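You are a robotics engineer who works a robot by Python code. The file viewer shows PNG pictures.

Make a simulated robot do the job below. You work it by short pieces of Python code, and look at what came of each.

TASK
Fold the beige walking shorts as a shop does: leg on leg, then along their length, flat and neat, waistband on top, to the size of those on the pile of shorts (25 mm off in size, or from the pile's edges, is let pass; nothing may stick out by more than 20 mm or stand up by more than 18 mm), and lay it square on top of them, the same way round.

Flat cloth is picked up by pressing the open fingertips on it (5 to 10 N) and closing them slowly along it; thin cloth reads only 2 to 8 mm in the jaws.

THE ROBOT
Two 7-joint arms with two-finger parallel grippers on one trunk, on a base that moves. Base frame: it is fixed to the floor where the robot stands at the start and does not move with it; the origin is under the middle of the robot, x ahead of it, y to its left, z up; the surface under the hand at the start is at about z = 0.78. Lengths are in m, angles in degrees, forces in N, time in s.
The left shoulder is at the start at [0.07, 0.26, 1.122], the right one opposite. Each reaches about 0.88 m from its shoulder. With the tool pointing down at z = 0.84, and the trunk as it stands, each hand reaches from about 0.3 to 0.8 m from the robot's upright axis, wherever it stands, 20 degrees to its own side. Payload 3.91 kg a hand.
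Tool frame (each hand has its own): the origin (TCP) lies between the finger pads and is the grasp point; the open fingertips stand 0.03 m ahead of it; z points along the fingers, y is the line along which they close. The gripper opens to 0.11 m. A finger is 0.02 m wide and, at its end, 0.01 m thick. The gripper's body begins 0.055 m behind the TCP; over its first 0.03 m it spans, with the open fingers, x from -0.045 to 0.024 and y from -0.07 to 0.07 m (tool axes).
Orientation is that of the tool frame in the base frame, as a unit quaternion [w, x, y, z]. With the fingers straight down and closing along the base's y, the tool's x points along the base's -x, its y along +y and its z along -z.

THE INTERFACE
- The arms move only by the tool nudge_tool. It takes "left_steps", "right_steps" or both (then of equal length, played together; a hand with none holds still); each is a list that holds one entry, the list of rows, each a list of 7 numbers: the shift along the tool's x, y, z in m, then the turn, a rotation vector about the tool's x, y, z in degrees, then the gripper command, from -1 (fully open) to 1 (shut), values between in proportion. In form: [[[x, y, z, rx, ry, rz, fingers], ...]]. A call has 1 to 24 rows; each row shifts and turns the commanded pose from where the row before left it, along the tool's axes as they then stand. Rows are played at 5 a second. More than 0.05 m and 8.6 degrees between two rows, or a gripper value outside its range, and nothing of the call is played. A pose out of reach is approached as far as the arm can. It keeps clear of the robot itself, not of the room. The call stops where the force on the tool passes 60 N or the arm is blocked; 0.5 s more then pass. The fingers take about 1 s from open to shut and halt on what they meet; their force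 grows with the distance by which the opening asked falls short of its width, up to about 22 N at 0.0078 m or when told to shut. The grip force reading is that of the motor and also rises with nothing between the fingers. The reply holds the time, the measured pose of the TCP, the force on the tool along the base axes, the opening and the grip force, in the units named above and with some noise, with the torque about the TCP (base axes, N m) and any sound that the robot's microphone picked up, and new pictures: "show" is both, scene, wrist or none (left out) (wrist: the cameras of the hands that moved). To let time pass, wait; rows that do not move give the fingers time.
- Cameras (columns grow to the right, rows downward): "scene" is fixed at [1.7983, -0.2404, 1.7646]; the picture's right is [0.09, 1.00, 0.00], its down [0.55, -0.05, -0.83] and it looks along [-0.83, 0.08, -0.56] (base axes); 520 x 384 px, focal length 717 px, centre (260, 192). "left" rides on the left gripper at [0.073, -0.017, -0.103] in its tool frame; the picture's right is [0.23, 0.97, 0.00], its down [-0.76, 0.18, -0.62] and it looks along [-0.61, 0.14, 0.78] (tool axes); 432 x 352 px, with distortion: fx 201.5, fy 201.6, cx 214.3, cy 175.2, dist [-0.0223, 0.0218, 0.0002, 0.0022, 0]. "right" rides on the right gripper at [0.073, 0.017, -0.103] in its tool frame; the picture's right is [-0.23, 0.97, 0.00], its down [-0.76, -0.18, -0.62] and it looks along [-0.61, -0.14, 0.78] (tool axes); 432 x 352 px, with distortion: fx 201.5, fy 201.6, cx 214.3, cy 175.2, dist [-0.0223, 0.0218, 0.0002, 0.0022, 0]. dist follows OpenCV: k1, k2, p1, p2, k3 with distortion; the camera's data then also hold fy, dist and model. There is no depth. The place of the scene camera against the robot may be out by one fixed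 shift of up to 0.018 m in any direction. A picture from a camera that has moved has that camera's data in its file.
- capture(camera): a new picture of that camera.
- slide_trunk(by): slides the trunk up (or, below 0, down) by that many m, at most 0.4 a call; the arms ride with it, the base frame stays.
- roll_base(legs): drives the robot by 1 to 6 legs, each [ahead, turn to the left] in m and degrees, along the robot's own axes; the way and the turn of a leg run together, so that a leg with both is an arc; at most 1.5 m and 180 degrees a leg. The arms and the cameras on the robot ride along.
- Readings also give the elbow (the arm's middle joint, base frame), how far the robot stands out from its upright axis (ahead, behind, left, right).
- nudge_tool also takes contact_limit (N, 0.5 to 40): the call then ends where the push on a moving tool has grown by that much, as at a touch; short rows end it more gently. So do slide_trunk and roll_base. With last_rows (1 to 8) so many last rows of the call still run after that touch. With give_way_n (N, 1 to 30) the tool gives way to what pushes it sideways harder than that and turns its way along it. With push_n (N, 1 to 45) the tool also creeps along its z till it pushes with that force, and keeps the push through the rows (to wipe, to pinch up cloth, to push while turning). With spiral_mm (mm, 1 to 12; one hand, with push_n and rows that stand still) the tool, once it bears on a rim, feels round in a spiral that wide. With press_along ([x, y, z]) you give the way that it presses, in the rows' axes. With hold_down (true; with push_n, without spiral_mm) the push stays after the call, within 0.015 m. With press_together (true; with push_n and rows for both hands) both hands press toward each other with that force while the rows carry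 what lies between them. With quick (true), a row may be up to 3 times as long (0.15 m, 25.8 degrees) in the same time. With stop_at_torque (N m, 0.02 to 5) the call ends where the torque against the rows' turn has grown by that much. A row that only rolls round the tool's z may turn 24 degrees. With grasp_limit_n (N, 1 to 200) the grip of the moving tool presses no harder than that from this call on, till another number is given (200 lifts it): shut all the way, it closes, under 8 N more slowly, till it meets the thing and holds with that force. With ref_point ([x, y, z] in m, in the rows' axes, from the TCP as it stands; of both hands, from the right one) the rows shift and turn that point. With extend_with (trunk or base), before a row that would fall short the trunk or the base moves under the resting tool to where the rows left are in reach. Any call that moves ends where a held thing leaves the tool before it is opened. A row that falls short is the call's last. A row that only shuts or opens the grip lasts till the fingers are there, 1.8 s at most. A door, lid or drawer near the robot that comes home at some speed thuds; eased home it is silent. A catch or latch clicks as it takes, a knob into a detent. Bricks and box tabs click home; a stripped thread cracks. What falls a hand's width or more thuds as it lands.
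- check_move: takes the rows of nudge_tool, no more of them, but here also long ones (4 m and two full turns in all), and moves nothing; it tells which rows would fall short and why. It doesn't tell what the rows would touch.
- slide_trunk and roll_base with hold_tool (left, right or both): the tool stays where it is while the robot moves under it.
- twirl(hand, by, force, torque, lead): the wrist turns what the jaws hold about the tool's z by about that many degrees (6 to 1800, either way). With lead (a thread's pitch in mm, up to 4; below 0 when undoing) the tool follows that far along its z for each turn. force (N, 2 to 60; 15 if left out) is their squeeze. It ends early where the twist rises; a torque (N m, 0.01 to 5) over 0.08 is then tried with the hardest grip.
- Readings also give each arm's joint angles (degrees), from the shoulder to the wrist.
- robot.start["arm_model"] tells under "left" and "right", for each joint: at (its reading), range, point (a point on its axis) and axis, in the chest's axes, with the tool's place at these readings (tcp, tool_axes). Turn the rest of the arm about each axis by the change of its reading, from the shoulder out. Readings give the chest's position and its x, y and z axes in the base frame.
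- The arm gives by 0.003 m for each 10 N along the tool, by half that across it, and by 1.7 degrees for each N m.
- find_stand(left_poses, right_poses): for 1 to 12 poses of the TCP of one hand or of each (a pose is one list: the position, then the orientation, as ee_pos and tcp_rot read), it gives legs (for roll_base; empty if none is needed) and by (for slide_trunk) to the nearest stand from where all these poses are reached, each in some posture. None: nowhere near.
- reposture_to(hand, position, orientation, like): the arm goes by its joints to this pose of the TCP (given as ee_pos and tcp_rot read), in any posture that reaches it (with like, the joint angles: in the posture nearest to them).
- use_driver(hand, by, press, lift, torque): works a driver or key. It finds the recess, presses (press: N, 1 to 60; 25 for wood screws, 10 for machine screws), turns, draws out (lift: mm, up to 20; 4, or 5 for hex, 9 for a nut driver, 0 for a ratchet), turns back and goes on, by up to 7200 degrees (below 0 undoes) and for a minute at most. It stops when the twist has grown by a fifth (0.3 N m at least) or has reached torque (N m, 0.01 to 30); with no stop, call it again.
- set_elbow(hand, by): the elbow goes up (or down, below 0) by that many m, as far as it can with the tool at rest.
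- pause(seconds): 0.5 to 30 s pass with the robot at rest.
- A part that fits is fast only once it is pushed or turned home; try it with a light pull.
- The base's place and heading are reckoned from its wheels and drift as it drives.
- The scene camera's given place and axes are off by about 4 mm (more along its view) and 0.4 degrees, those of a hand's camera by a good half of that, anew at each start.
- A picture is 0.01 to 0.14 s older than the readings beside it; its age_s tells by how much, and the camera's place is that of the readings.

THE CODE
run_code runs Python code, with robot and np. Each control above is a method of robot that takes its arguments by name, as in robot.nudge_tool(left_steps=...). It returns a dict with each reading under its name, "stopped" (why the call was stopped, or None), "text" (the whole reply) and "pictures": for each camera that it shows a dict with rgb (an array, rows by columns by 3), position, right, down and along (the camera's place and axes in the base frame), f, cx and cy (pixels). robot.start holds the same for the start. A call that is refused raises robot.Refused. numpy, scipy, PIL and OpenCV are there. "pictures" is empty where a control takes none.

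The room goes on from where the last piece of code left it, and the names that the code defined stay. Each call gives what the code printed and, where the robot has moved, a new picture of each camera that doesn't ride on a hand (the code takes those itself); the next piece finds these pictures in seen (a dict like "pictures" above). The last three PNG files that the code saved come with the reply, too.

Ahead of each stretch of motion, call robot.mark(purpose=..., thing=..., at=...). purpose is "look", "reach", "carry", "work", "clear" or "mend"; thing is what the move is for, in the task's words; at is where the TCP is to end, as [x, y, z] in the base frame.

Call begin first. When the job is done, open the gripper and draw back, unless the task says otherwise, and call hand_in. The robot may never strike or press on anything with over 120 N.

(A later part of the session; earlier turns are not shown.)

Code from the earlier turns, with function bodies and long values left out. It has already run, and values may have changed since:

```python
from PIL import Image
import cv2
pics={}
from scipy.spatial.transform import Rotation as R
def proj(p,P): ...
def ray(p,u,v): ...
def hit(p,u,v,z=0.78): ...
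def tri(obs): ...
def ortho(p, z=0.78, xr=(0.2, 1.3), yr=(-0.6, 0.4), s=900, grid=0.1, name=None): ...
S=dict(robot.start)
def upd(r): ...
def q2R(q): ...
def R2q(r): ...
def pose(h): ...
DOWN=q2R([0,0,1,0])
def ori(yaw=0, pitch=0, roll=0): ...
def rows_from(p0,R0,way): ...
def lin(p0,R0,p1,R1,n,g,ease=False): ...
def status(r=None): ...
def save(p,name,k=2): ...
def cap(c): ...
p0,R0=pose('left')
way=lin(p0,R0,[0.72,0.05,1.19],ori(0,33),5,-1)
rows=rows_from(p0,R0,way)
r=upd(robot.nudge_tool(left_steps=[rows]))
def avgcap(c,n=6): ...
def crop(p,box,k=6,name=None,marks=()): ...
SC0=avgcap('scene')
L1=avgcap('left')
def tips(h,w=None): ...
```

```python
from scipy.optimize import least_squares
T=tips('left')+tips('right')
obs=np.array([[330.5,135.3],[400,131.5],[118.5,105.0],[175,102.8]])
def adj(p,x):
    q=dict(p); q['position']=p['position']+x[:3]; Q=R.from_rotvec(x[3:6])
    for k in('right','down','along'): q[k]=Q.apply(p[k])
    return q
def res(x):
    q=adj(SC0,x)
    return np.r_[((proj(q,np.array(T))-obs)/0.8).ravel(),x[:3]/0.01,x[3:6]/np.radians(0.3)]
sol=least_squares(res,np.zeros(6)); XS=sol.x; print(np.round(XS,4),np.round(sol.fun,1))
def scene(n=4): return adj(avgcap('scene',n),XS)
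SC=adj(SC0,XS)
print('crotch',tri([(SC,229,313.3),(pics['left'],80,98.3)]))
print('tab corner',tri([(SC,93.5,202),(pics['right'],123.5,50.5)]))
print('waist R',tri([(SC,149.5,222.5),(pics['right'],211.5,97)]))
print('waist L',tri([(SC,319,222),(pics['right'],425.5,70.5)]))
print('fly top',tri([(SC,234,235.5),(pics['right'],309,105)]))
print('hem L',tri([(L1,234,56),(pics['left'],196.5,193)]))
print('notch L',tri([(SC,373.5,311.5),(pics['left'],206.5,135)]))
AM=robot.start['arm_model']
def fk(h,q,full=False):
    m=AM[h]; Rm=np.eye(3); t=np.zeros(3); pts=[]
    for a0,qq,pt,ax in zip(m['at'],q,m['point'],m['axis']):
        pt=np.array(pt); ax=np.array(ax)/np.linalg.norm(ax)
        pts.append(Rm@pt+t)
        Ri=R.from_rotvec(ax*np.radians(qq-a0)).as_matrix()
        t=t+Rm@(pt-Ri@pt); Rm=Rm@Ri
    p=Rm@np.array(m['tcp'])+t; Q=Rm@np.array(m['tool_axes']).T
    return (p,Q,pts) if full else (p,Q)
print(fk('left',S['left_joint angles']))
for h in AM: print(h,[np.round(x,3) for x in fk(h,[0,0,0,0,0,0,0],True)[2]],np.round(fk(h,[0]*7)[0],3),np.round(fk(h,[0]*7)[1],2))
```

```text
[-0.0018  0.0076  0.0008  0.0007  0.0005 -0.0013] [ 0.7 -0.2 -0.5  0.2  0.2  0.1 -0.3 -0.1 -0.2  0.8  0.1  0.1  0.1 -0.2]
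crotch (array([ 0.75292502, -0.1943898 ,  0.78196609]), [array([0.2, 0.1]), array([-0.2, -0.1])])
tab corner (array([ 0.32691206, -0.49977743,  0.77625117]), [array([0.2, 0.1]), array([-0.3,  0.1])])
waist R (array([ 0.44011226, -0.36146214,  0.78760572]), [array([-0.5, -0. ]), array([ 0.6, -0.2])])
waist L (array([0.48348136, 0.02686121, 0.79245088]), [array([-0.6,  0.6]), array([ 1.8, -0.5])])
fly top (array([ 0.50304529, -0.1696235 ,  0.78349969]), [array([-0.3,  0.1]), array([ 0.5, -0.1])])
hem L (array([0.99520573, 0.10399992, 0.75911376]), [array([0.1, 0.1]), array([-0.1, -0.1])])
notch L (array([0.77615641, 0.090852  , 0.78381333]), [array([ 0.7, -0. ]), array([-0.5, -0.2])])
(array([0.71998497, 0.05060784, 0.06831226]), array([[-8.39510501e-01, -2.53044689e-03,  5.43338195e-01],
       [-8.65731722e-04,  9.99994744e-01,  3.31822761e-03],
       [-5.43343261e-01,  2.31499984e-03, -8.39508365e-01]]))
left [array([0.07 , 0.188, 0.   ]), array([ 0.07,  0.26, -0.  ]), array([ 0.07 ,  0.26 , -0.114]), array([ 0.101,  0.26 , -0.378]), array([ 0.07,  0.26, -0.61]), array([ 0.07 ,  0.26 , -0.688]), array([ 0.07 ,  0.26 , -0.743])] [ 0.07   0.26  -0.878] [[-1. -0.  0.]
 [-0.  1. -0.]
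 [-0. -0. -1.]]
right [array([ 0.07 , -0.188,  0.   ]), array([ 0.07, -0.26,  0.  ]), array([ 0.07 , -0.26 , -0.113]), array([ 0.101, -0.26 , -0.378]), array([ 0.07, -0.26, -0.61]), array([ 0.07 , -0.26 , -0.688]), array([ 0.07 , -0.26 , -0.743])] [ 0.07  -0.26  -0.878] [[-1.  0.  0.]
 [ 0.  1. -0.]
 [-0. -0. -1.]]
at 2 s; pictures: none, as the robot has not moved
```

```python
def onplane_y(p,u,v,y=0):
    d=ray(p,u,v); t=(y-p['position'][1])/d[1]; return p['position']+t*d
for n,(u,v) in dict(col=(278.5,100),col2=(277.7,155),label=(290,75),chest=(287.5,96)).items(): print(n,np.round(onplane_y(SC,u,v),3),np.round(onplane_y(SC,u+1,v),3))
crop(SC0,(200,0,370,210),5,'a.png',[[x,0,z] for x in(-0.2,-0.1,0,0.1) for z in (0.6,0.8,1.0)])
O=np.array([0.462,-0.167]); TH=np.radians(-5.67); U=np.array([np.cos(TH),np.sin(TH)]); V=np.array([-np.sin(TH),np.cos(TH)])
def W(u,v,z=0.777): return np.r_[O+u*U+v*V,z]
def UV(P): P=np.array(P)[:2]-O; return np.array([P@U,P@V])
for n,P in dict(hemL=hit(pics['left'],196.5,193,0.785),hemLin=hit(L1,115.5,10.5,0.782),notchL=[0.776,0.091],notchR=hit(SC,85.5,310,0.783),hemRside=hit(SC,45,383,0.783),hemLside=hit(SC,403,383,0.783),tabR=hit(SC,33,374,0.777),tabL=hit(SC,419.5,380,0.777),tabNL=hit(SC,381.5,204,0.777),tabNR=hit(SC,93.5,202,0.777),tabFL=hit(L1,198,147,0.777),wR=[0.440,-0.3615],wL=[0.4835,0.027]).items(): print(n,np.round(UV(P),3))
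for n,(u,v,z) in dict(foldL=(184.5,68,0.81),foldR=(77,45,0.81),wbL=(185,123,0.82),wbR=(137,114,0.82),hemR=(96,91,0.805),botL=(185,66,0.785),botR=(79.5,39,0.785)).items(): P=hit(L1,u,v,z); print(n,np.round(P,3),np.round(UV(P),3))
def ik(h,p,Q,q0,wq=1e-3):
    lo,hi=np.array(AM[h]['range']).T
    Qm=Q.as_matrix()
    def f(q):
        pp,QQ=fk(h,q); return np.r_[(pp-p)*10,R.from_matrix(QQ.T@Qm).as_rotvec()*2,(q-q0)*wq*0.017]
    s=least_squares(f,np.clip(q0,lo+1.1,hi-1.1),bounds=(lo+1,hi-1)); pp,QQ=fk(h,s.x)
    return s.x,np.linalg.norm(pp-p),np.degrees(np.linalg.norm(R.from_matrix(QQ.T@Qm).as_rotvec()))
rng=np.random.default_rng(0)
def iks(h,p,Q,n=8):
    lo,hi=np.array(AM[h]['range']).T
    out=[ik(h,np.array(p),Q,rng.uniform(lo,hi)) for _ in range(n)]
    return sorted(out,key=lambda o:o[1]+o[2]*0.003)
for dz in(-0.315,-0.22):
  for f in(0.70,0.73,0.75,0.77):
    for yaw in(90,-90):
        o=iks('right',[f,-0.22,dz],ori(yaw),5)[0]; print(dz,f,yaw,np.round(o[0]),round(o[1],4),round(o[2],1))
```

```text
col [-0.082  0.     0.826] [-0.059  0.     0.838]
col2 [-0.08   0.     0.641] [-0.055  0.     0.655]
label [0.145 0.    1.008] [0.163 0.    1.016]
chest [0.108 0.    0.932] [0.127 0.    0.941]
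hemL [0.48  0.318]
hemLin [0.482 0.036]
notchL [0.287 0.288]
notchR [ 0.285 -0.283]
hemRside [ 0.471 -0.316]
hemLside [0.468 0.315]
tabR [ 0.445 -0.346]
tabL [0.456 0.348]
tabNL [-0.096  0.355]
tabNR [-0.101 -0.345]
tabFL [1.04  0.345]
wR [-0.003 -0.196]
wL [0.002 0.195]
foldL [ 1.025 -0.018  0.81 ] [0.545 0.204]
foldR [ 1.038 -0.287  0.81 ] [ 0.585 -0.063]
wbL [ 1.268e+00 -1.000e-03  8.200e-01] [0.786 0.245]
wbR [ 1.275 -0.178  0.82 ] [0.81 0.07]
hemR [ 1.213 -0.304  0.805] [ 0.761 -0.062]
botL [ 1.042 -0.02   0.785] [0.563 0.204]
botR [ 1.042 -0.291  0.785] [ 0.589 -0.066]
-0.315 0.7 90 [  80.  -10.   18.    3.   69.  -69. -151.] 0.0 0.0
-0.315 0.7 -90 [ 93.  -8. 140.  34.  60.  42. -36.] 0.0 0.0
-0.315 0.73 90 [  90.   -3. -146.   23.  -56.   49.   43.] 0.0076 2.9
-0.315 0.73 -90 [ 64.  -4.  -5.  33.  20. -98.  76.] 0.0 0.0
-0.315 0.75 90 [ 75.  -3.  -1.  10.  -0. -85. -87.] 0.001 0.3
-0.315 0.75 -90 [ 75.  -3.  -1.  10.  -0. -85.  93.] 0.001 0.3
-0.315 0.77 90 [ 75.  -3.  -1.  10.   0. -82. -87.] 0.0115 3.1
-0.315 0.77 -90 [ 75.  -3.  -1.  10.   0. -82.  93.] 0.0116 3.1
-0.22 0.7 90 [105.  -9. 144.  41.  62.  48. 143.] 0.0 0.0
-0.22 0.7 -90 [ 86.   3.  -3.   3. -78. -87. 165.] 0.0 0.0
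-0.22 0.73 90 [  68.   -3.    2.   43.   -8. -111.  -80.] 0.0 0.0
-0.22 0.73 -90 [ 86.  -9.   0.   3.  52. -89.  46.] 0.0 0.0
-0.22 0.75 90 [  99.   -2. -146.   26.  -60.   52.   41.] 0.014 5.5
-0.22 0.75 -90 [  75.   -3.    2.   28.  -10. -103.  102.] 0.0 0.0
-0.22 0.77 90 [ 83.  -3.  -0.  10.   0. -92. -87.] 0.0058 1.6
-0.22 0.77 -90 [ 83.  -3.  -0.  10.   0. -92.  93.] 0.0059 1.6
at 2 s; pictures: a.png
```

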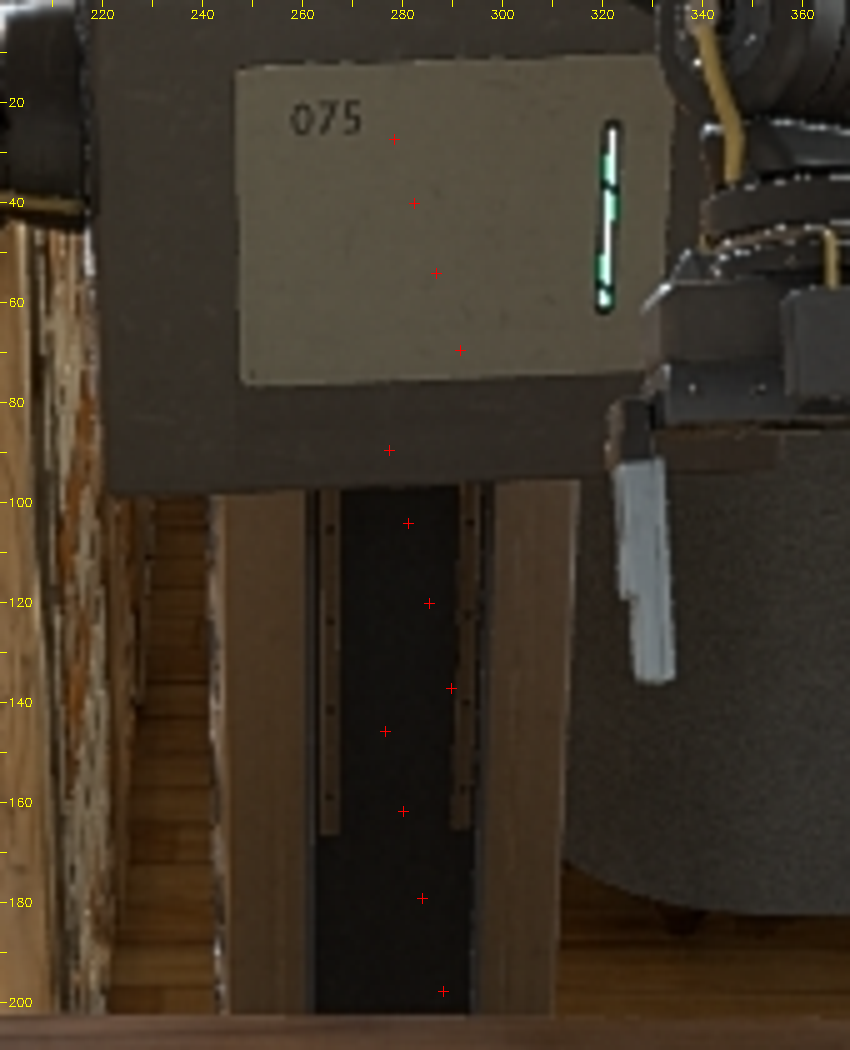

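```python
ZT=0.777
def tcp_from_tip(tip,Q): return np.array(tip)-Q.apply([0,0,0.03])
def lean(yaw,a,head=0): # fingers lean forward (robot +x) by a, hand yawed by yaw
    return R.from_euler('z',head,degrees=True)*R.from_euler('y',-a,degrees=True)*ori(yaw)
def foldpath(h,yaw,l,rad,d0=0.395,back=0.36):
    way=[]
    way.append((np.array([0.55,l,1.05]),lean(yaw,0),-1))
    way.append((tcp_from_tip([d0+rad+0.025,l,ZT+0.08],lean(yaw,-2)),lean(yaw,-2),-1))
    way.append((tcp_from_tip([d0+rad+0.025,l,ZT],lean(yaw,-2)),lean(yaw,-2),-1))
    for a in(20,50,85):
        Q=lean(yaw,a*0.4); way.append((tcp_from_tip([d0+rad*np.cos(np.radians(a)),l,ZT+rad*np.sin(np.radians(a))],Q),Q,1))
    for a in(85,120,150,176):
        Q=lean(yaw,34+(a-85)*0.12); way.append((tcp_from_tip([d0+back+rad*np.cos(np.radians(a)),l,ZT+rad*np.sin(np.radians(a))],Q),Q,1))
    return way
for h,l,rad in(('right',-0.10,0.28),('left',0.34,0.157)):
    for yaw in(90,-90):
        rows=rows_from(*pose(h),foldpath(h,yaw,l,rad))
        try: print(h,yaw,robot.check_move(**{h+'_steps':[rows]})['text'])
        except robot.Refused as e: print(h,yaw,'REF',e)
```

```text
right 90 right hand would fall short: row 1, 2, 3, 4, 5, 6, 7, 8, 9, 10 (row 1: joint 2, 5 at its end (1 is at the shoulder); short by 0.163 m and 49.0 degrees; the last pose is in reach with the trunk moved by 0.05 m; with extend_with the robot looks for a place from which the rows are in reach)
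right -90 right hand would fall short: row 1, 2, 3, 4, 5, 6, 7, 8, 9, 10 (row 1: joint 7 at its end (1 is at the shoulder); short by 0.262 m and 80.0 degrees; another posture of the arm reaches the last pose; with extend_with the robot looks for a place from which the rows are in reach)
left 90 left hand would fall short: row 1, 2, 3, 4, 5, 6, 7, 8, 9, 10 (row 1: joint 5, 7 at its end (1 is at the shoulder); short by 0.247 m and 64.0 degrees; another posture of the arm reaches the last pose; with extend_with the robot looks for a place from which the rows are in reach)
left -90 left hand would fall short: row 6, 7 (row 6: joint 4 at its end (1 is at the shoulder); short by 0.047 m and 7.0 degrees; another posture of the arm reaches the last pose; with extend_with the robot looks for a place from which the rows are in reach)
at 2 s; pictures: scene
```

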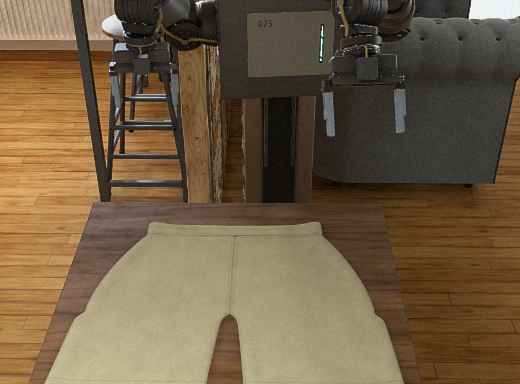

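```python
import time
def fkJ(h,q):
    m=AM[h]; Rm=np.eye(3); t=np.zeros(3); pts=[];axs=[]
    for a0,qq,pt,ax in zip(m['at'],q,m['point'],m['axis']):
        pt=np.array(pt); ax=np.array(ax)/np.linalg.norm(ax)
        pts.append(Rm@pt+t); axs.append(Rm@ax)
        Ri=cv2.Rodrigues(ax*np.radians(qq-a0))[0]
        t=t+Rm@(pt-Ri@pt); Rm=Rm@Ri
    p=Rm@np.array(m['tcp'])+t; Q=Rm@np.array(m['tool_axes']).T
    pts=np.array(pts);axs=np.array(axs)
    return p,Q,np.vstack([np.cross(axs,p-pts).T,axs.T]),pts
def track(h,q,p,Q,it=25,null=0.3):
    lo,hi=np.array(AM[h]['range'],float).T; q=np.array(q,float); Qm=Q.as_matrix()
    for i in range(it):
        pp,QQ,J,pts=fkJ(h,q)
        e=np.r_[p-pp,0.3*cv2.Rodrigues(Qm@QQ.T)[0].ravel()]; J=J.copy(); J[3:]*=0.3
        Jp=J.T@np.linalg.inv(J@J.T+1e-4*np.eye(6))
        g=np.exp(-(q-lo)/15)-np.exp(-(hi-q)/15)
        dq=Jp@e+(null if i<it-6 else 0)*(np.eye(7)-Jp@J)@g*0.3
        dq=np.degrees(dq); dq*=min(1,8/max(1e-9,np.abs(dq).max()))
        q=np.clip(q+dq,lo+1,hi-1)
    pp,QQ,J,pts=fkJ(h,q)
    return q,np.linalg.norm(p-pp),np.degrees(np.linalg.norm(cv2.Rodrigues(Qm@QQ.T)[0])),np.minimum(q-lo,hi-q),pts
def simpath(h,q,way,zc=1.122,sub=3,verbose=False):
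    out=[]; pp,QQ=fk(h,q); p0=pp+[0,0,zc]; R0=R.from_matrix(QQ)
    for w in way:
        for (p,Q,_) in lin(p0,R0,w[0],w[1],sub,0):
            q,ep,er,mg,pts=track(h,q,p-[0,0,zc],Q,14)
        p0,R0=w[0],w[1]
        out.append((q,ep,er,mg,pts))
        if verbose: print(np.round(w[0],3),np.round(q),f'{ep:.3f} {er:.1f} m{mg.min():.0f} j{mg.argmin()+1} el',np.round(pts[3]+[0,0,zc],2))
    return out
def branches(h,p,Q,zc=1.122,n=20):
    lo,hi=np.array(AM[h]['range'],float).T; out=[]
    for i in range(n):
        q,ep,er,mg,pts=track(h,rng.uniform(lo,hi),np.array(p)-[0,0,zc],Q,90)
        if ep<0.002 and er<1 and all(np.abs(q-o[0]).max()>25 for o in out): out.append((q,mg.min(),pts[3]+[0,0,zc]))
    return sorted(out,key=lambda o:-o[1])
def foldpath(h,yaw,l,rad,d0=0.395,back=0.34,top=15):
    way=[]
    way.append((np.array([0.58,l,1.0]),lean(yaw,0),-1))
    way.append((tcp_from_tip([d0+rad+0.025,l,ZT+0.08],lean(yaw,-2)),lean(yaw,-2),-1))
    way.append((tcp_from_tip([d0+rad+0.025,l,ZT],lean(yaw,-2)),lean(yaw,-2),-1))
    for a in(20,50,80):
        Q=lean(yaw,a*top/80); way.append((tcp_from_tip([d0+rad*np.cos(np.radians(a)),l,ZT+rad*np.sin(np.radians(a))],Q),Q,1))
    for a in(80,120,150,176):
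        Q=lean(yaw,top+(a-80)*(42-top)/96); way.append((tcp_from_tip([d0+back+rad*np.cos(np.radians(a)),l,ZT+rad*np.sin(np.radians(a))],Q),Q,1))
    return way
for h,l,rad in(('right',-0.10,0.28),('left',0.34,0.157)):
    for yaw in(90,-90):
        way=foldpath(h,yaw,l,rad,top=25)
        for q,m,el in branches(h,way[0][0],way[0][1])[:4]:
            o=simpath(h,q,way)
            print(h,yaw,np.round(q),np.round(el,2),'maxerr',round(max(x[1] for x in o),3),'margins',[f'{x[3].min():.0f}j{x[3].argmin()+1}' for x in o])
```

```text
right 90 [ 123.    5. -124.   81.  -64.   37.   75.] [ 0.4  -0.27  1.31] maxerr 0.081 margins ['21j5', '1j3', '1j3', '20j5', '19j5', '13j4', '1j3', '19j5', '10j4', '3j2']
right -90 [ 124.    5. -126.   82.  -63.   38. -104.] [ 0.4  -0.27  1.32] maxerr 0.081 margins ['21j3', '1j3', '1j3', '21j5', '19j5', '13j4', '1j3', '19j5', '10j4', '3j2']
left 90 [ 126.   31. -132.   86.  -71.   32. -131.] [0.35 0.43 1.3 ] maxerr 0.029 margins ['13j5', '17j3', '20j3', '19j5', '16j5', '1j4', '23j3', '27j5', '28j4', '26j4']
left 90 [126. -14. 131.  88.  60.  36. -71.] [0.38 0.19 1.33] maxerr 0.027 margins ['10j2', '9j2', '9j2', '5j2', '4j2', '1j4', '12j3', '4j2', '5j2', '7j2']
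left -90 [ 126.   31. -131.   85.  -71.   32.   49.] [0.35 0.43 1.3 ] maxerr 0.029 margins ['13j5', '18j5', '21j5', '19j5', '16j5', '1j4', '24j3', '26j5', '28j4', '26j4']
left -90 [131. -10. 142.  90.  46.  40. 103.] [0.37 0.22 1.35] maxerr 0.027 margins ['10j2', '9j2', '10j2', '5j2', '4j2', '1j4', '11j3', '5j2', '5j2', '7j2']
at 2 s; pictures: none, as the robot has not moved
```

```python
for zc in(1.122,1.20):
  for h,l,rad in(('right',-0.12,0.28),('left',0.32,0.157)):
    for yaw in(90,-90):
        way=foldpath(h,yaw,l,rad,top=25)[1:]
        for q,m,el in branches(h,way[0][0],way[0][1],zc,14)[:3]:
            o=simpath(h,q,way,zc)
            print(zc,h,yaw,np.round(q),'maxerr',round(max(x[1] for x in o),3),[f'{x[3].min():.0f}j{x[3].argmin()+1}' for x in o],'minel',round(min(x[4][3][2] for x in o)+zc,2))
```

```text
1.122 right 90 [  68.  -11.  -20.   40.   39. -114. -109.] maxerr 0.245 ['1j6', '11j2', '1j6', '1j6', '1j4', '10j6', '1j6', '1j6', '6j6'] minel 0.8
1.122 right -90 [  69.  -12.   13.   37.  -43. -114.  138.] maxerr 0.246 ['1j6', '13j6', '1j6', '1j6', '1j4', '10j6', '1j6', '1j6', '6j6'] minel 0.78
1.122 right -90 [  67.  -11.  -19.   41.   36. -114.   73.] maxerr 0.245 ['1j6', '11j2', '1j6', '1j6', '1j4', '10j6', '1j6', '1j6', '6j6'] minel 0.8
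1.122 left 90 [ 112.   31. -127.   87.  -67.   21. -127.] maxerr 0.036 ['17j5', '21j3', '19j5', '16j5', '1j4', '23j3', '27j5', '27j4', '25j4'] minel 1.11
1.122 left -90 [ 112.   31. -127.   86.  -67.   21.   53.] maxerr 0.036 ['17j5', '21j5', '19j5', '16j5', '1j4', '24j3', '26j5', '27j4', '25j4'] minel 1.11
1.122 left -90 [114. -16. 132.  89.  56.  26. 109.] maxerr 0.035 ['7j2', '7j2', '2j2', '2j2', '1j4', '11j3', '2j2', '3j2', '4j2'] minel 1.19
1.2 right 90 [  60.  -11.   -9.   42.   10. -104.  -86.] maxerr 0.192 ['11j6', '12j2', '1j6', '1j6', '1j4', '13j2', '1j6', '1j6', '17j4'] minel 0.88
1.2 right -90 [ 68.  -8.   3.  25. -46. -97. 142.] maxerr 0.191 ['14j2', '14j2', '1j6', '1j6', '1j4', '13j2', '1j6', '1j6', '1j7'] minel 0.87
1.2 right -90 [  64.  -13.  -13.   33.   36. -102.   72.] maxerr 0.191 ['10j2', '10j2', '1j6', '1j6', '1j4', '13j2', '1j6', '1j6', '1j7'] minel 0.88
1.2 left 90 [ 102.   31. -125.   83.  -63.   15. -128.] maxerr 0.025 ['20j5', '23j3', '23j5', '19j5', '1j4', '27j3', '31j3', '32j4', '26j7'] minel 1.13
1.2 left -90 [  99.   33. -119.   82.  -68.   12.   50.] maxerr 0.025 ['18j5', '24j5', '22j5', '18j5', '1j4', '28j3', '31j5', '32j4', '33j4'] minel 1.12
1.2 left -90 [105. -16. 132.  85.  54.  19. 111.] maxerr 0.023 ['7j2', '8j2', '2j2', '2j2', '1j4', '13j3', '2j2', '3j2', '3j2'] minel 1.2
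at 2 s; pictures: none, as the robot has not moved
```

```python
def foldpath(h,yaw,l,rad,d0=0.395,back=0.34,top=15,a1=70):
    way=[]
    way.append((np.array([0.58,l,1.0]),lean(yaw,0),-1))
    way.append((tcp_from_tip([d0+rad+0.025,l,ZT+0.08],lean(yaw,-2)),lean(yaw,-2),-1))
    way.append((tcp_from_tip([d0+rad+0.025,l,ZT],lean(yaw,-2)),lean(yaw,-2),-1))
    for a in(20,45,a1):
        Q=lean(yaw,a*top/a1); way.append((tcp_from_tip([d0+rad*np.cos(np.radians(a)),l,ZT+rad*np.sin(np.radians(a))],Q),Q,1))
    for a in(a1,100,125,150,176):
        Q=lean(yaw,top+(a-a1)*(42-top)/(176-a1)); way.append((tcp_from_tip([d0+back+rad*np.cos(np.radians(a)),l,ZT+rad*np.sin(np.radians(a))],Q),Q,1))
    return way
for zc in(1.122,):
    print('right'); simpath('right',[124,5,-126,82,-63,38,-104],foldpath('right',-90,-0.13,0.28,top=18,a1=80),zc,verbose=True)
    print('left'); simpath('left',[126,31,-131,85,-71,32,49],foldpath('left',-90,0.31,0.157,top=10,a1=80),zc,verbose=True)
```

```text
right
[ 0.58 -0.13  1.  ] [ 124.    8. -126.   84.  -63.   37. -106.] 0.000 0.0 m21 j3 el [ 0.39 -0.29  1.32]
[ 0.701 -0.13   0.887] [ 101.  -11. -146.   31.  -55.   61. -124.] 0.047 7.8 m1 j3 el [ 0.44 -0.17  1.17]
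[ 0.701 -0.13   0.807] [  92.  -12. -146.   26.  -49.   58. -121.] 0.058 10.0 m1 j3 el [ 0.44 -0.17  1.11]
[ 0.656 -0.13   0.903] [ 108.    4. -125.   64.  -65.   26. -119.] 0.000 0.0 m19 j5 el [ 0.44 -0.26  1.22]
[ 0.588 -0.13   1.005] [ 123.   13. -119.   91.  -66.   22. -103.] 0.000 0.0 m18 j5 el [ 0.39 -0.32  1.31]
[ 0.434 -0.13   1.081] [ 142.   19. -110.  128.  -64.   20.  -72.] 0.000 0.0 m16 j4 el [ 0.3  -0.36  1.4 ]
[ 0.774 -0.13   1.081] [ 115.  -13. -146.   24.  -41.   68. -114.] 0.101 18.2 m1 j3 el [ 0.41 -0.16  1.25]
[ 0.675 -0.13   1.08 ] [ 127.    8. -123.   74.  -63.   22. -113.] 0.000 0.0 m21 j5 el [ 0.38 -0.28  1.33]
[ 0.56  -0.13   1.033] [ 130.   16. -118.  113.  -63.    0.  -86.] 0.000 0.0 m21 j5 el [ 0.36 -0.34  1.35]
[ 0.475 -0.13   0.941] [ 125.    7. -124.  136.  -65.  -24.  -56.] 0.000 0.0 m8 j4 el [ 0.39 -0.28  1.33]
[ 0.436 -0.13   0.819] [ 106.  -18. -144.  138.  -80.  -49.  -17.] 0.000 0.0 m3 j3 el [ 0.42 -0.13  1.2 ]
left
[0.58 0.31 1.  ] [ 126.   28. -130.   87.  -70.   32.   53.] 0.000 0.0 m14 j5 el [0.36 0.42 1.31]
[0.578 0.31  0.887] [ 112.   30. -129.   87.  -65.   22.   55.] 0.000 0.0 m18 j3 el [0.39 0.43 1.23]
[0.578 0.31  0.807] [ 102.   30. -126.   84.  -63.   15.   53.] 0.000 0.0 m21 j3 el [0.41 0.43 1.17]
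[0.541 0.31  0.861] [ 109.   37. -123.  101.  -66.    9.   62.] 0.000 0.0 m18 j5 el [0.37 0.47 1.21]
[0.503 0.31  0.918] [ 119.   41. -123.  114.  -68.    9.   70.] 0.000 0.0 m16 j5 el [0.34 0.49 1.25]
[0.417 0.31  0.961] [ 131.   47. -123.  137.  -69.    7.   85.] 0.000 0.0 m7 j4 el [0.29 0.52 1.29]
[0.757 0.31  0.961] [ 105.    4. -146.   25.  -55.   57.   38.] 0.044 7.7 m1 j3 el [0.44 0.27 1.19]
[0.699 0.31  0.96 ] [ 112.   26. -121.   67.  -65.   15.   44.] 0.000 0.0 m19 j5 el [0.4  0.4  1.24]
[0.632 0.31  0.933] [ 113.   39. -118.   98.  -61.   -6.   58.] 0.000 0.0 m23 j5 el [0.36 0.48 1.23]
[0.583 0.31  0.881] [ 106.   46. -117.  115.  -57.  -27.   64.] 0.000 0.0 m27 j5 el [0.35 0.51 1.19]
[0.558 0.31  0.81 ] [  90.   51. -115.  119.  -44.  -48.   53.] 0.000 0.0 m25 j4 el [0.33 0.54 1.11]
at 2 s; pictures: none, as the robot has not moved
```

```python
from scipy.optimize import lsq_linear
def track(h,q,p,Q,it=14,null=0.3):
    lo,hi=np.array(AM[h]['range'],float).T; q=np.array(q,float); Qm=Q.as_matrix()
    for i in range(it):
        pp,QQ,J,pts=fkJ(h,q)
        e=np.r_[p-pp,0.3*cv2.Rodrigues(Qm@QQ.T)[0].ravel()]; J=J.copy(); J[3:]*=0.3
        g=(np.exp(-(q-lo)/15)-np.exp(-(hi-q)/15))*0.15*(i<it-4)
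        lam=0.01
        s=lsq_linear(np.vstack([J,lam*np.eye(7)]),np.r_[e,lam*g],bounds=(np.radians(np.maximum(lo+1-q,-8))-1e-6,np.radians(np.minimum(hi-1-q,8))+1e-6),method='bvls')
        q=np.clip(q+np.degrees(s.x),lo+1,hi-1)
    pp,QQ,J,pts=fkJ(h,q)
    return q,np.linalg.norm(p-pp),np.degrees(np.linalg.norm(cv2.Rodrigues(Qm@QQ.T)[0])),np.minimum(q-lo,hi-q),pts
for zc in(1.122,):
    print('right'); simpath('right',[124,5,-126,82,-63,38,-104],foldpath('right',-90,-0.13,0.28,top=24,a1=75,back=0.34),zc,verbose=True)
    print('left'); simpath('left',[126,31,-131,85,-71,32,49],foldpath('left',-90,0.31,0.157,top=14,a1=85,back=0.34),zc,verbose=True)
```

```text
right
[ 0.58 -0.13  1.  ] [ 124.    8. -126.   84.  -63.   36. -106.] 0.000 0.0 m21 j3 el [ 0.39 -0.29  1.32]
[ 0.701 -0.13   0.887] [  99.  -11. -146.   28.  -65.   56. -134.] 0.007 1.0 m1 j3 el [ 0.44 -0.17  1.15]
[ 0.701 -0.13   0.807] [  91.  -11. -146.   24.  -60.   51. -131.] 0.008 1.1 m1 j3 el [ 0.44 -0.17  1.1 ]
[ 0.655 -0.13   0.903] [ 107.    6. -120.   66.  -67.   21. -119.] 0.000 0.0 m17 j5 el [ 0.44 -0.27  1.22]
[ 0.586 -0.13   1.004] [ 123.   14. -118.   96.  -65.   16. -100.] 0.000 0.0 m19 j5 el [ 0.39 -0.32  1.31]
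[ 0.455 -0.13   1.075] [ 140.   18. -110.  128.  -66.   12.  -72.] 0.000 0.0 m16 j4 el [ 0.31 -0.35  1.4 ]
[ 0.795 -0.13   1.075] [ 114.   -9. -146.   27.  -53.   47. -126.] 0.011 1.8 m1 j3 el [ 0.42 -0.18  1.25]
[ 0.672 -0.13   1.079] [ 124.   12. -115.   79.  -67.   10. -111.] 0.000 0.0 m17 j5 el [ 0.39 -0.31  1.32]
[ 0.558 -0.13   1.032] [ 128.   17. -114.  116.  -67.   -6.  -84.] 0.000 0.0 m17 j5 el [ 0.37 -0.34  1.34]
[ 0.474 -0.13   0.941] [ 125.    5. -125.  137.  -66.  -27.  -53.] 0.000 0.0 m7 j4 el [ 0.39 -0.27  1.33]
[ 0.436 -0.13   0.819] [ 106.  -17. -143.  138.  -80.  -49.  -17.] 0.000 0.0 m4 j3 el [ 0.42 -0.13  1.19]
left
[0.58 0.31 1.  ] [ 126.   28. -131.   87.  -70.   32.   53.] 0.000 0.0 m14 j5 el [0.36 0.42 1.31]
[0.578 0.31  0.887] [ 112.   30. -127.   87.  -66.   22.   55.] 0.000 0.0 m18 j5 el [0.39 0.43 1.23]
[0.578 0.31  0.807] [ 101.   31. -124.   84.  -64.   14.   53.] 0.000 0.0 m20 j5 el [0.41 0.43 1.17]
[0.541 0.31  0.861] [ 109.   38. -123.  102.  -65.    8.   62.] 0.000 0.0 m19 j5 el [0.37 0.47 1.21]
[0.502 0.31  0.918] [ 119.   42. -123.  116.  -67.    7.   71.] 0.000 0.0 m17 j5 el [0.34 0.49 1.25]
[0.401 0.31  0.963] [ 141.   43. -137.  143.  -58.    1.   89.] 0.000 0.0 m1 j4 el [0.27 0.51 1.33]
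[0.741 0.31  0.963] [ 111.   14. -139.   47.  -56.   35.   42.] 0.000 0.0 m8 j3 el [0.43 0.33 1.23]
[0.698 0.31  0.96 ] [ 112.   27. -120.   71.  -64.   12.   45.] 0.000 0.0 m20 j5 el [0.4  0.41 1.24]
[0.632 0.31  0.932] [ 109.   40. -112.   98.  -64.   -9.   57.] 0.000 0.0 m20 j5 el [0.36 0.48 1.21]
[0.582 0.31  0.88 ] [ 104.   47. -115.  115.  -59.  -28.   63.] 0.000 0.0 m25 j5 el [0.34 0.52 1.18]
[0.558 0.31  0.81 ] [  88.   52. -110.  119.  -46.  -49.   52.] 0.000 0.0 m25 j4 el [0.33 0.54 1.1 ]
at 2 s; pictures: none, as the robot has not moved
```

```python
pt=[0.57,-0.24,1.02]; Qt=ori(90)
q,ep,er,mg,pts=track('right',[124,14,-126,84,-63,36,75],np.array(pt)-[0,0,1.122],Qt,40); print(np.round(q),ep,np.round(pts[3],2))
robot.mark(purpose='reach',thing='the beige shorts (far hem corner)',at=pt)
r=upd(robot.reposture_to(hand='right',position=pt,orientation=R2q(Qt),like=[float(x) for x in q])); status(r)
RC=cap('right'); save(RC,'r.png')
```

```text
[ 128.   22. -129.   90.  -67.   35.   63.] 1.0742169759452699e-14 [ 0.37 -0.38  0.21]
stopped: None
left [0.7202 0.0506 1.1899] z [ 0.54  0.   -0.84] y [-0.  1.  0.] F [-0.1, -0.3, 0.1] w 0.1099 gf 0.1 J [127.9, -11.6, -126.0, 37.7, -69.5, 31.7, 143.6] el [0.37, 0.159, 1.332]
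right [ 0.57   -0.2405  1.0203] z [ 0. -0. -1.] y [-1.  0. -0.] F [0.1, 0.1, 0.1] w 0.1099 gf 0.1 J [128.3, 21.7, -129.0, 90.3, -67.1, 35.0, 63.7] el [0.365, -0.378, 1.33]
base [0.0005, -0.0016, -0.1] chest [0.0001, 0.0001, 1.1214] out [0.74, 0.28, 0.33, 0.46] t 6.9
at 7 s; pictures: scene, r.png
```

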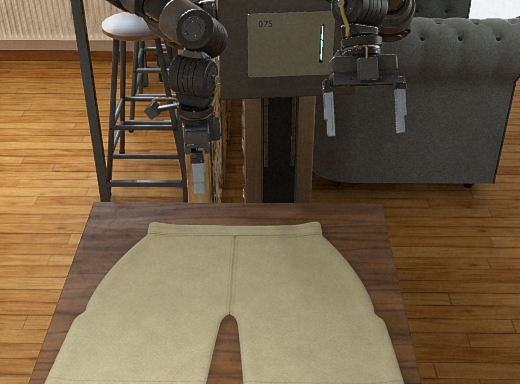

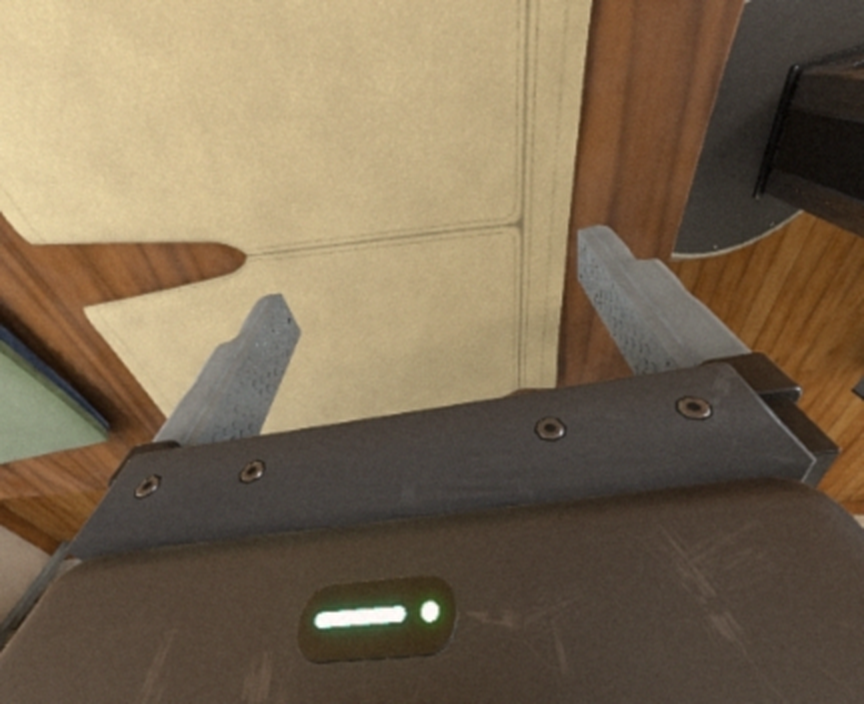

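```python
for z in(0.15,0.2,0.25,0.3,0.35):
    print(z,[np.round(hit(RC,u/2,v/2,z)[:2],3) for u,v in[(676,257),(720,254),(760,238),(802,213)]],'col',[np.round(hit(RC,u/2,v/2,z)[:2],3) for u,v in[(792,66),(754,196)]])
print('crotch',tri([(SC,229,313.3),(pics['left'],80,98.3),(RC,123,128.7)]))
print('fly top',tri([(SC,234,235.5),(pics['right'],309,105),(RC,260,112)]))
print('hemLin',tri([(L1,115.5,10.5),(RC,42,154)]))
def drive_pred(st,legs):
    x,y,h=st; out=[]
    for a,t in legs:
        n=50
        for i in range(n):
            h+=t/n/2; x+=a/n*np.cos(np.radians(h)); y+=a/n*np.sin(np.radians(h)); h+=t/n/2; out.append((x,y,h))
    return np.array(out)
legs=[[0,-97],[0.48,0],[0.70,91]]
P=drive_pred(S['robot x, y, heading'],legs); print(P[-1],'min dist to corner',np.min(np.hypot(P[:,0]-0.327,P[:,1]+0.5)), UV(P[-1]))
def rotz(a): return R.from_euler('z',a,degrees=True)
way=foldpath('right',90,-0.22,0.28,d0=0.365,top=22,a1=70,back=0.22)[1:7]
print(robot.check_move(right_steps=[rows_from(*pose('right'),way+[(np.array([0.47,-0.15,0.82]),lean(90,42),1)])])['text'])
```

```text
0.15 [array([0.032, 0.286]), array([-0.077,  0.303]), array([-0.165,  0.28 ]), array([-0.244,  0.235])] col [array([-0.124, -0.09 ]), array([-0.123,  0.163])]
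0.2 [array([0.059, 0.255]), array([-0.045,  0.271]), array([-0.128,  0.249]), array([-0.203,  0.206])] col [array([-0.089, -0.101]), array([-0.088,  0.139])]
0.25 [array([0.086, 0.224]), array([-0.012,  0.24 ]), array([-0.091,  0.219]), array([-0.162,  0.178])] col [array([-0.055, -0.113]), array([-0.054,  0.114])]
0.3 [array([0.113, 0.193]), array([0.02 , 0.208]), array([-0.054,  0.188]), array([-0.121,  0.15 ])] col [array([-0.02 , -0.124]), array([-0.019,  0.09 ])]
0.35 [array([0.139, 0.162]), array([0.052, 0.176]), array([-0.017,  0.158]), array([-0.08 ,  0.122])] col [array([ 0.015, -0.136]), array([0.016, 0.065])]
crotch (array([ 0.7532331 , -0.19464985,  0.78200337]), [array([0.1, 0.2]), array([-0.3,  0. ]), array([0.3, 0.2])])
fly top (array([ 0.50449003, -0.16925538,  0.78364403]), [array([-0.1,  0.5]), array([0.6, 0.6]), array([ 1. , -0.5])])
hemLin (array([ 0.9487683 , -0.18109712,  0.77619798]), [array([ 0.1, -0.5]), array([-0.5,  0.1])])
[ 0.3317104  -0.97065705 -6.1       ] min dist to corner 0.38561119826663637 [-0.05025186 -0.81259755]
every row is in reach
at 7 s; pictures: scene
```

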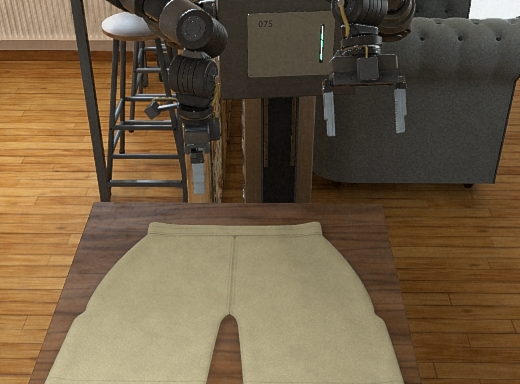

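```python
legs=[[0,-99],[0.48,0],[0.72,93.5],[0.12,0]]
P=drive_pred(S['robot x, y, heading'],legs); print(P[-1],'min dist to corner',np.min(np.hypot(P[:,0]-0.327,P[:,1]+0.5)), UV(P[-1]))
robot.mark(purpose='reach',thing='the beige shorts (stand at the long side of the table)',at=[float(x) for x in W(0.46,0.30,1.02)])
r=upd(robot.roll_base(legs=legs)); status(r)
RC=cap('right'); save(RC,'r.png'); LC=cap('left'); save(LC,'l.png')
```

```text
[ 0.43662948 -0.99617422 -5.6       ] min dist to corner 0.4012181284159756 [ 0.05667497 -0.82762401]
stopped: stopped in leg 1: the robot was blocked (the scanner: something stands in an arm's way); the commanded pose is now the measured one
left [-0.0022 -0.7217  1.1901] z [-0.04 -0.54 -0.84] y [ 1.   -0.07 -0.  ] F [-0.5, 0.0, -0.1] w 0.1099 gf 0.0 J [127.9, -11.1, -125.0, 38.4, -69.6, 30.7, 143.9] el [0.135, -0.381, 1.333]
right [-0.281  -0.5509  1.0196] z [-0. -0. -1.] y [ 0.07  1.   -0.  ] F [0.3, -0.2, 0.1] w 0.1099 gf 0.0 J [128.2, 21.7, -128.8, 90.3, -67.1, 34.8, 63.7] el [-0.403, -0.337, 1.329]
base [-0.0011, -0.0001, -94.3] chest [-0.0001, -0.0003, 1.1214] out [0.74, 0.28, 0.33, 0.46] t 15.6
at 16 s; pictures: scene, r.png, l.png
```

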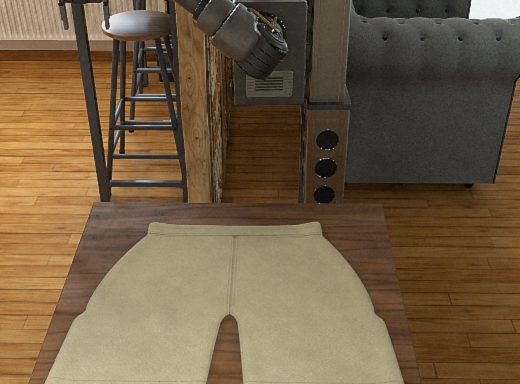

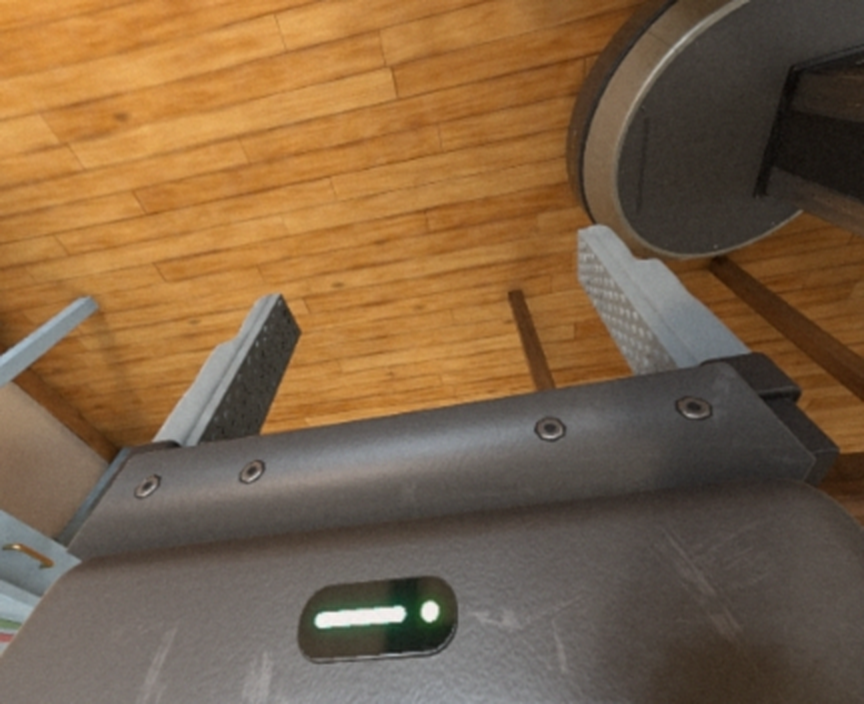

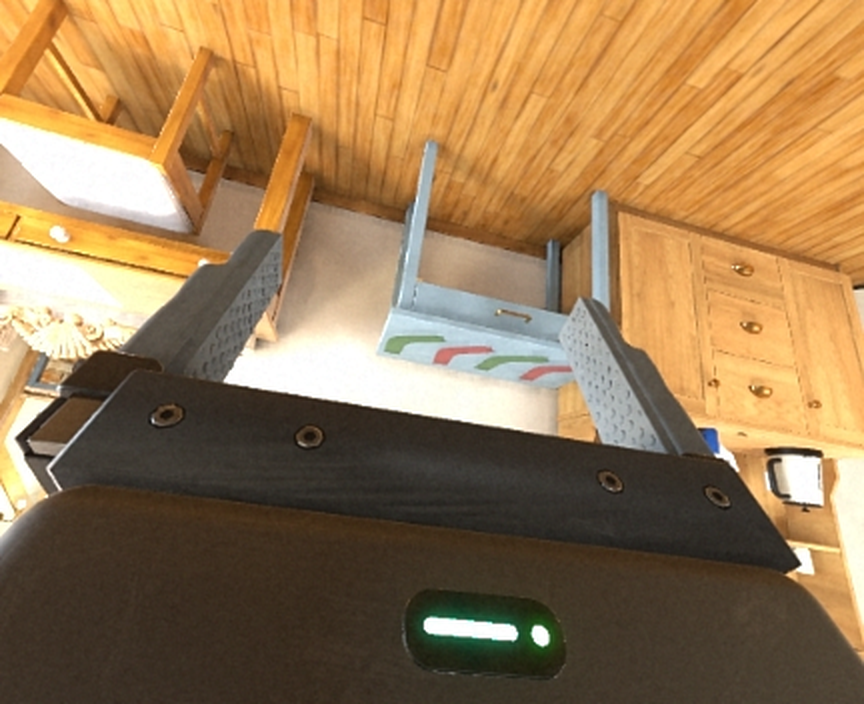

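```python
print(r['text'])
SC=scene()
crop(SC,(30,0,260,210),5,'a.png',tips('right')+[S['right_elbow']])
print('near leg',hit(RC,715/2,262/2,0),'far leg',hit(RC,515/2,292/2,0),'blue',hit(RC,45,151,0))
for u,v in[(432,142),(598,192),(300,116),(205,48),(620,208),(852,272)]: print(np.round(hit(LC,u/2,v/2,0),2))
print('leg first',hit(pics['right'],380/2,66/2,0))
for x in(-0.3,-0.4,-0.5,-0.6,-0.7):
    out=[]
    for u,v in[(92,100),(188,100),(207,100),(140,25),(103,200)]:
        d=ray(SC,u,v); t=(x-SC['position'][0])/d[0]; out.append(np.round(SC['position']+t*d,2)[1:])
    print(x,out)
```

```text
time_s: 15.6
left_ee_pos: [-0.0022, -0.7217, 1.1901]
left_tcp_rot: [0.193, 0.701, 0.654, -0.209]
left_wrist_force: [-0.5, 0.0, -0.1]
left_ft_torque: [-0.01, -0.05, 0.04]
left_width: 0.1099
left_grip_force: 0.0
left_joint angles: [127.9, -11.1, -125.0, 38.4, -69.6, 30.7, 143.9]
left_elbow: [0.135, -0.381, 1.333]
right_ee_pos: [-0.281, -0.5509, 1.0196]
right_tcp_rot: [0.0, 0.037, 0.999, -0.001]
right_wrist_force: [0.3, -0.2, 0.1]
right_ft_torque: [0.02, 0.04, 0.0]
right_width: 0.1099
right_grip_force: 0.0
right_joint angles: [128.2, 21.7, -128.8, 90.3, -67.1, 34.8, 63.7]
right_elbow: [-0.403, -0.337, 1.329]
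trunk travel left (down, up): [-0.631, 0.309]
robot x, y, heading: [-0.0011, -0.0001, -94.3]
stands out: [0.74, 0.28, 0.33, 0.46]
chest position: [-0.0001, -0.0003, 1.1214]
chest axes: [[-0.0731, -0.9973, -0.0002], [0.9973, -0.0731, 0.0001], [-0.0001, -0.0002, 1.0]]
stops so far: 1
stopped in leg 1: the robot was blocked (the scanner: something stands in an arm's way); the commanded pose is now the measured one
near leg [0.43088127 0.13066846 0.        ] far leg [ 0.35363844 -0.46509766  0.        ] blue [-0.02802969 -1.79989442  0.        ]
[-0.01 -1.79  0.  ]
[ 0.69 -1.87  0.  ]
[-0.51 -1.79  0.  ]
[-0.78 -1.6   0.  ]
[ 0.82 -1.94  0.  ]
[ 2.05 -2.06  0.  ]
leg first [ 0.35378741 -0.45941339  0.        ]
-0.3 [array([-0.57,  0.74]), array([-0.27,  0.73]), array([-0.21,  0.73]), array([-0.4 ,  0.99]), array([-0.58,  0.36])]
-0.4 [array([-0.59,  0.7 ]), array([-0.27,  0.68]), array([-0.2 ,  0.68]), array([-0.4 ,  0.95]), array([-0.6 ,  0.29])]
-0.5 [array([-0.6 ,  0.65]), array([-0.27,  0.63]), array([-0.2 ,  0.63]), array([-0.41,  0.91]), array([-0.61,  0.23])]
-0.6 [array([-0.62,  0.6 ]), array([-0.27,  0.58]), array([-0.2 ,  0.58]), array([-0.42,  0.88]), array([-0.63,  0.16])]
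-0.7 [array([-0.63,  0.55]), array([-0.27,  0.53]), array([-0.2 ,  0.53]), array([-0.43,  0.84]), array([-0.65,  0.09])]
at 16 s; pictures: a.png
```

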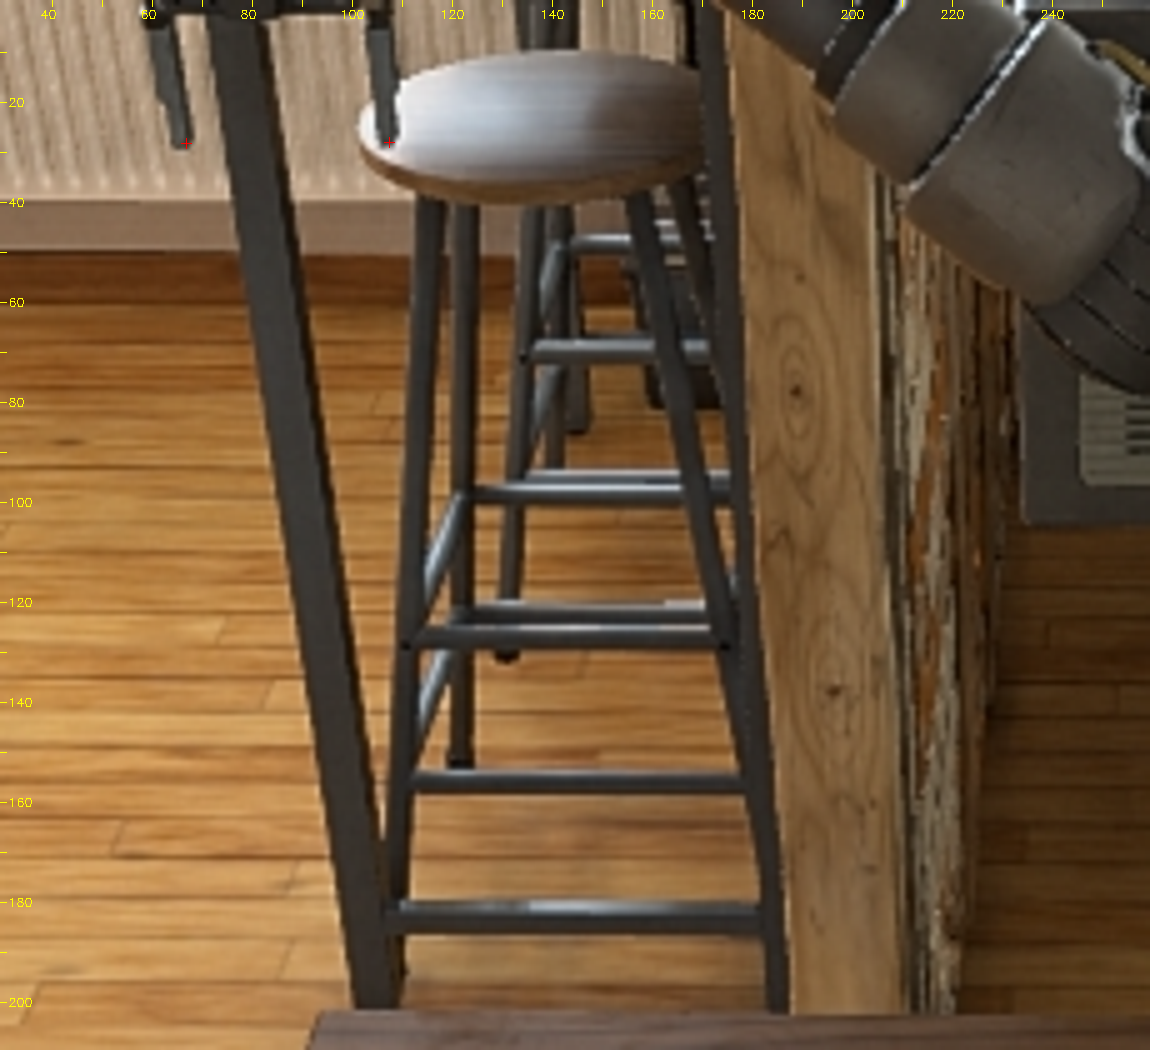

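```python
legs=[[0.56,6],[0.66,82.5],[0.07,0],[0.25,52]]
P=drive_pred(S['robot x, y, heading'],legs); print(P[-1],'min dist to leg',np.min(np.hypot(P[:,0]-0.36,P[:,1]+0.465)), UV(P[-1]))
P2=drive_pred(P[-1],[[0.22,45],[0.15,0]]); print(P2[-1],UV(P2[-1]))
robot.mark(purpose='reach',thing='the beige shorts (stand at the long side of the table)',at=[float(x) for x in W(0.46,0.30,1.02)])
r=upd(robot.roll_base(legs=legs)); status(r)
RC=avgcap('right'); save(RC,'r.png'); LC=avgcap('left'); save(LC,'l.png')
```

```text
[ 0.69435702 -0.92581777 46.2       ] min dist to leg 0.3757416988851727 [ 0.30619043 -0.73214862]
[ 0.76909352 -0.57610428 91.2       ] [ 0.34601002 -0.37676226]
stopped: None
left [ 1.1607 -0.363   1.1905] z [ 0.37  0.4  -0.84] y [-0.74  0.67 -0.  ] F [0.5, -0.7, 0.2] w 0.1099 gf 0.0 J [127.9, -11.1, -124.8, 38.3, -69.9, 30.6, 143.7] el [0.843, -0.546, 1.332]
right [ 1.2751 -0.6689  1.0195] z [ 0.  0. -1.] y [-0.67 -0.74 -0.  ] F [0.1, 0.1, 0.1] w 0.1099 gf 0.1 J [128.1, 21.7, -128.7, 90.3, -67.2, 34.8, 63.7] el [1.24, -0.912, 1.329]
base [0.7153, -0.9294, 47.8] chest [0.7147, -0.9301, 1.1214] out [0.74, 0.28, 0.33, 0.46] t 26.0
at 26 s; pictures: scene, r.png, l.png
```

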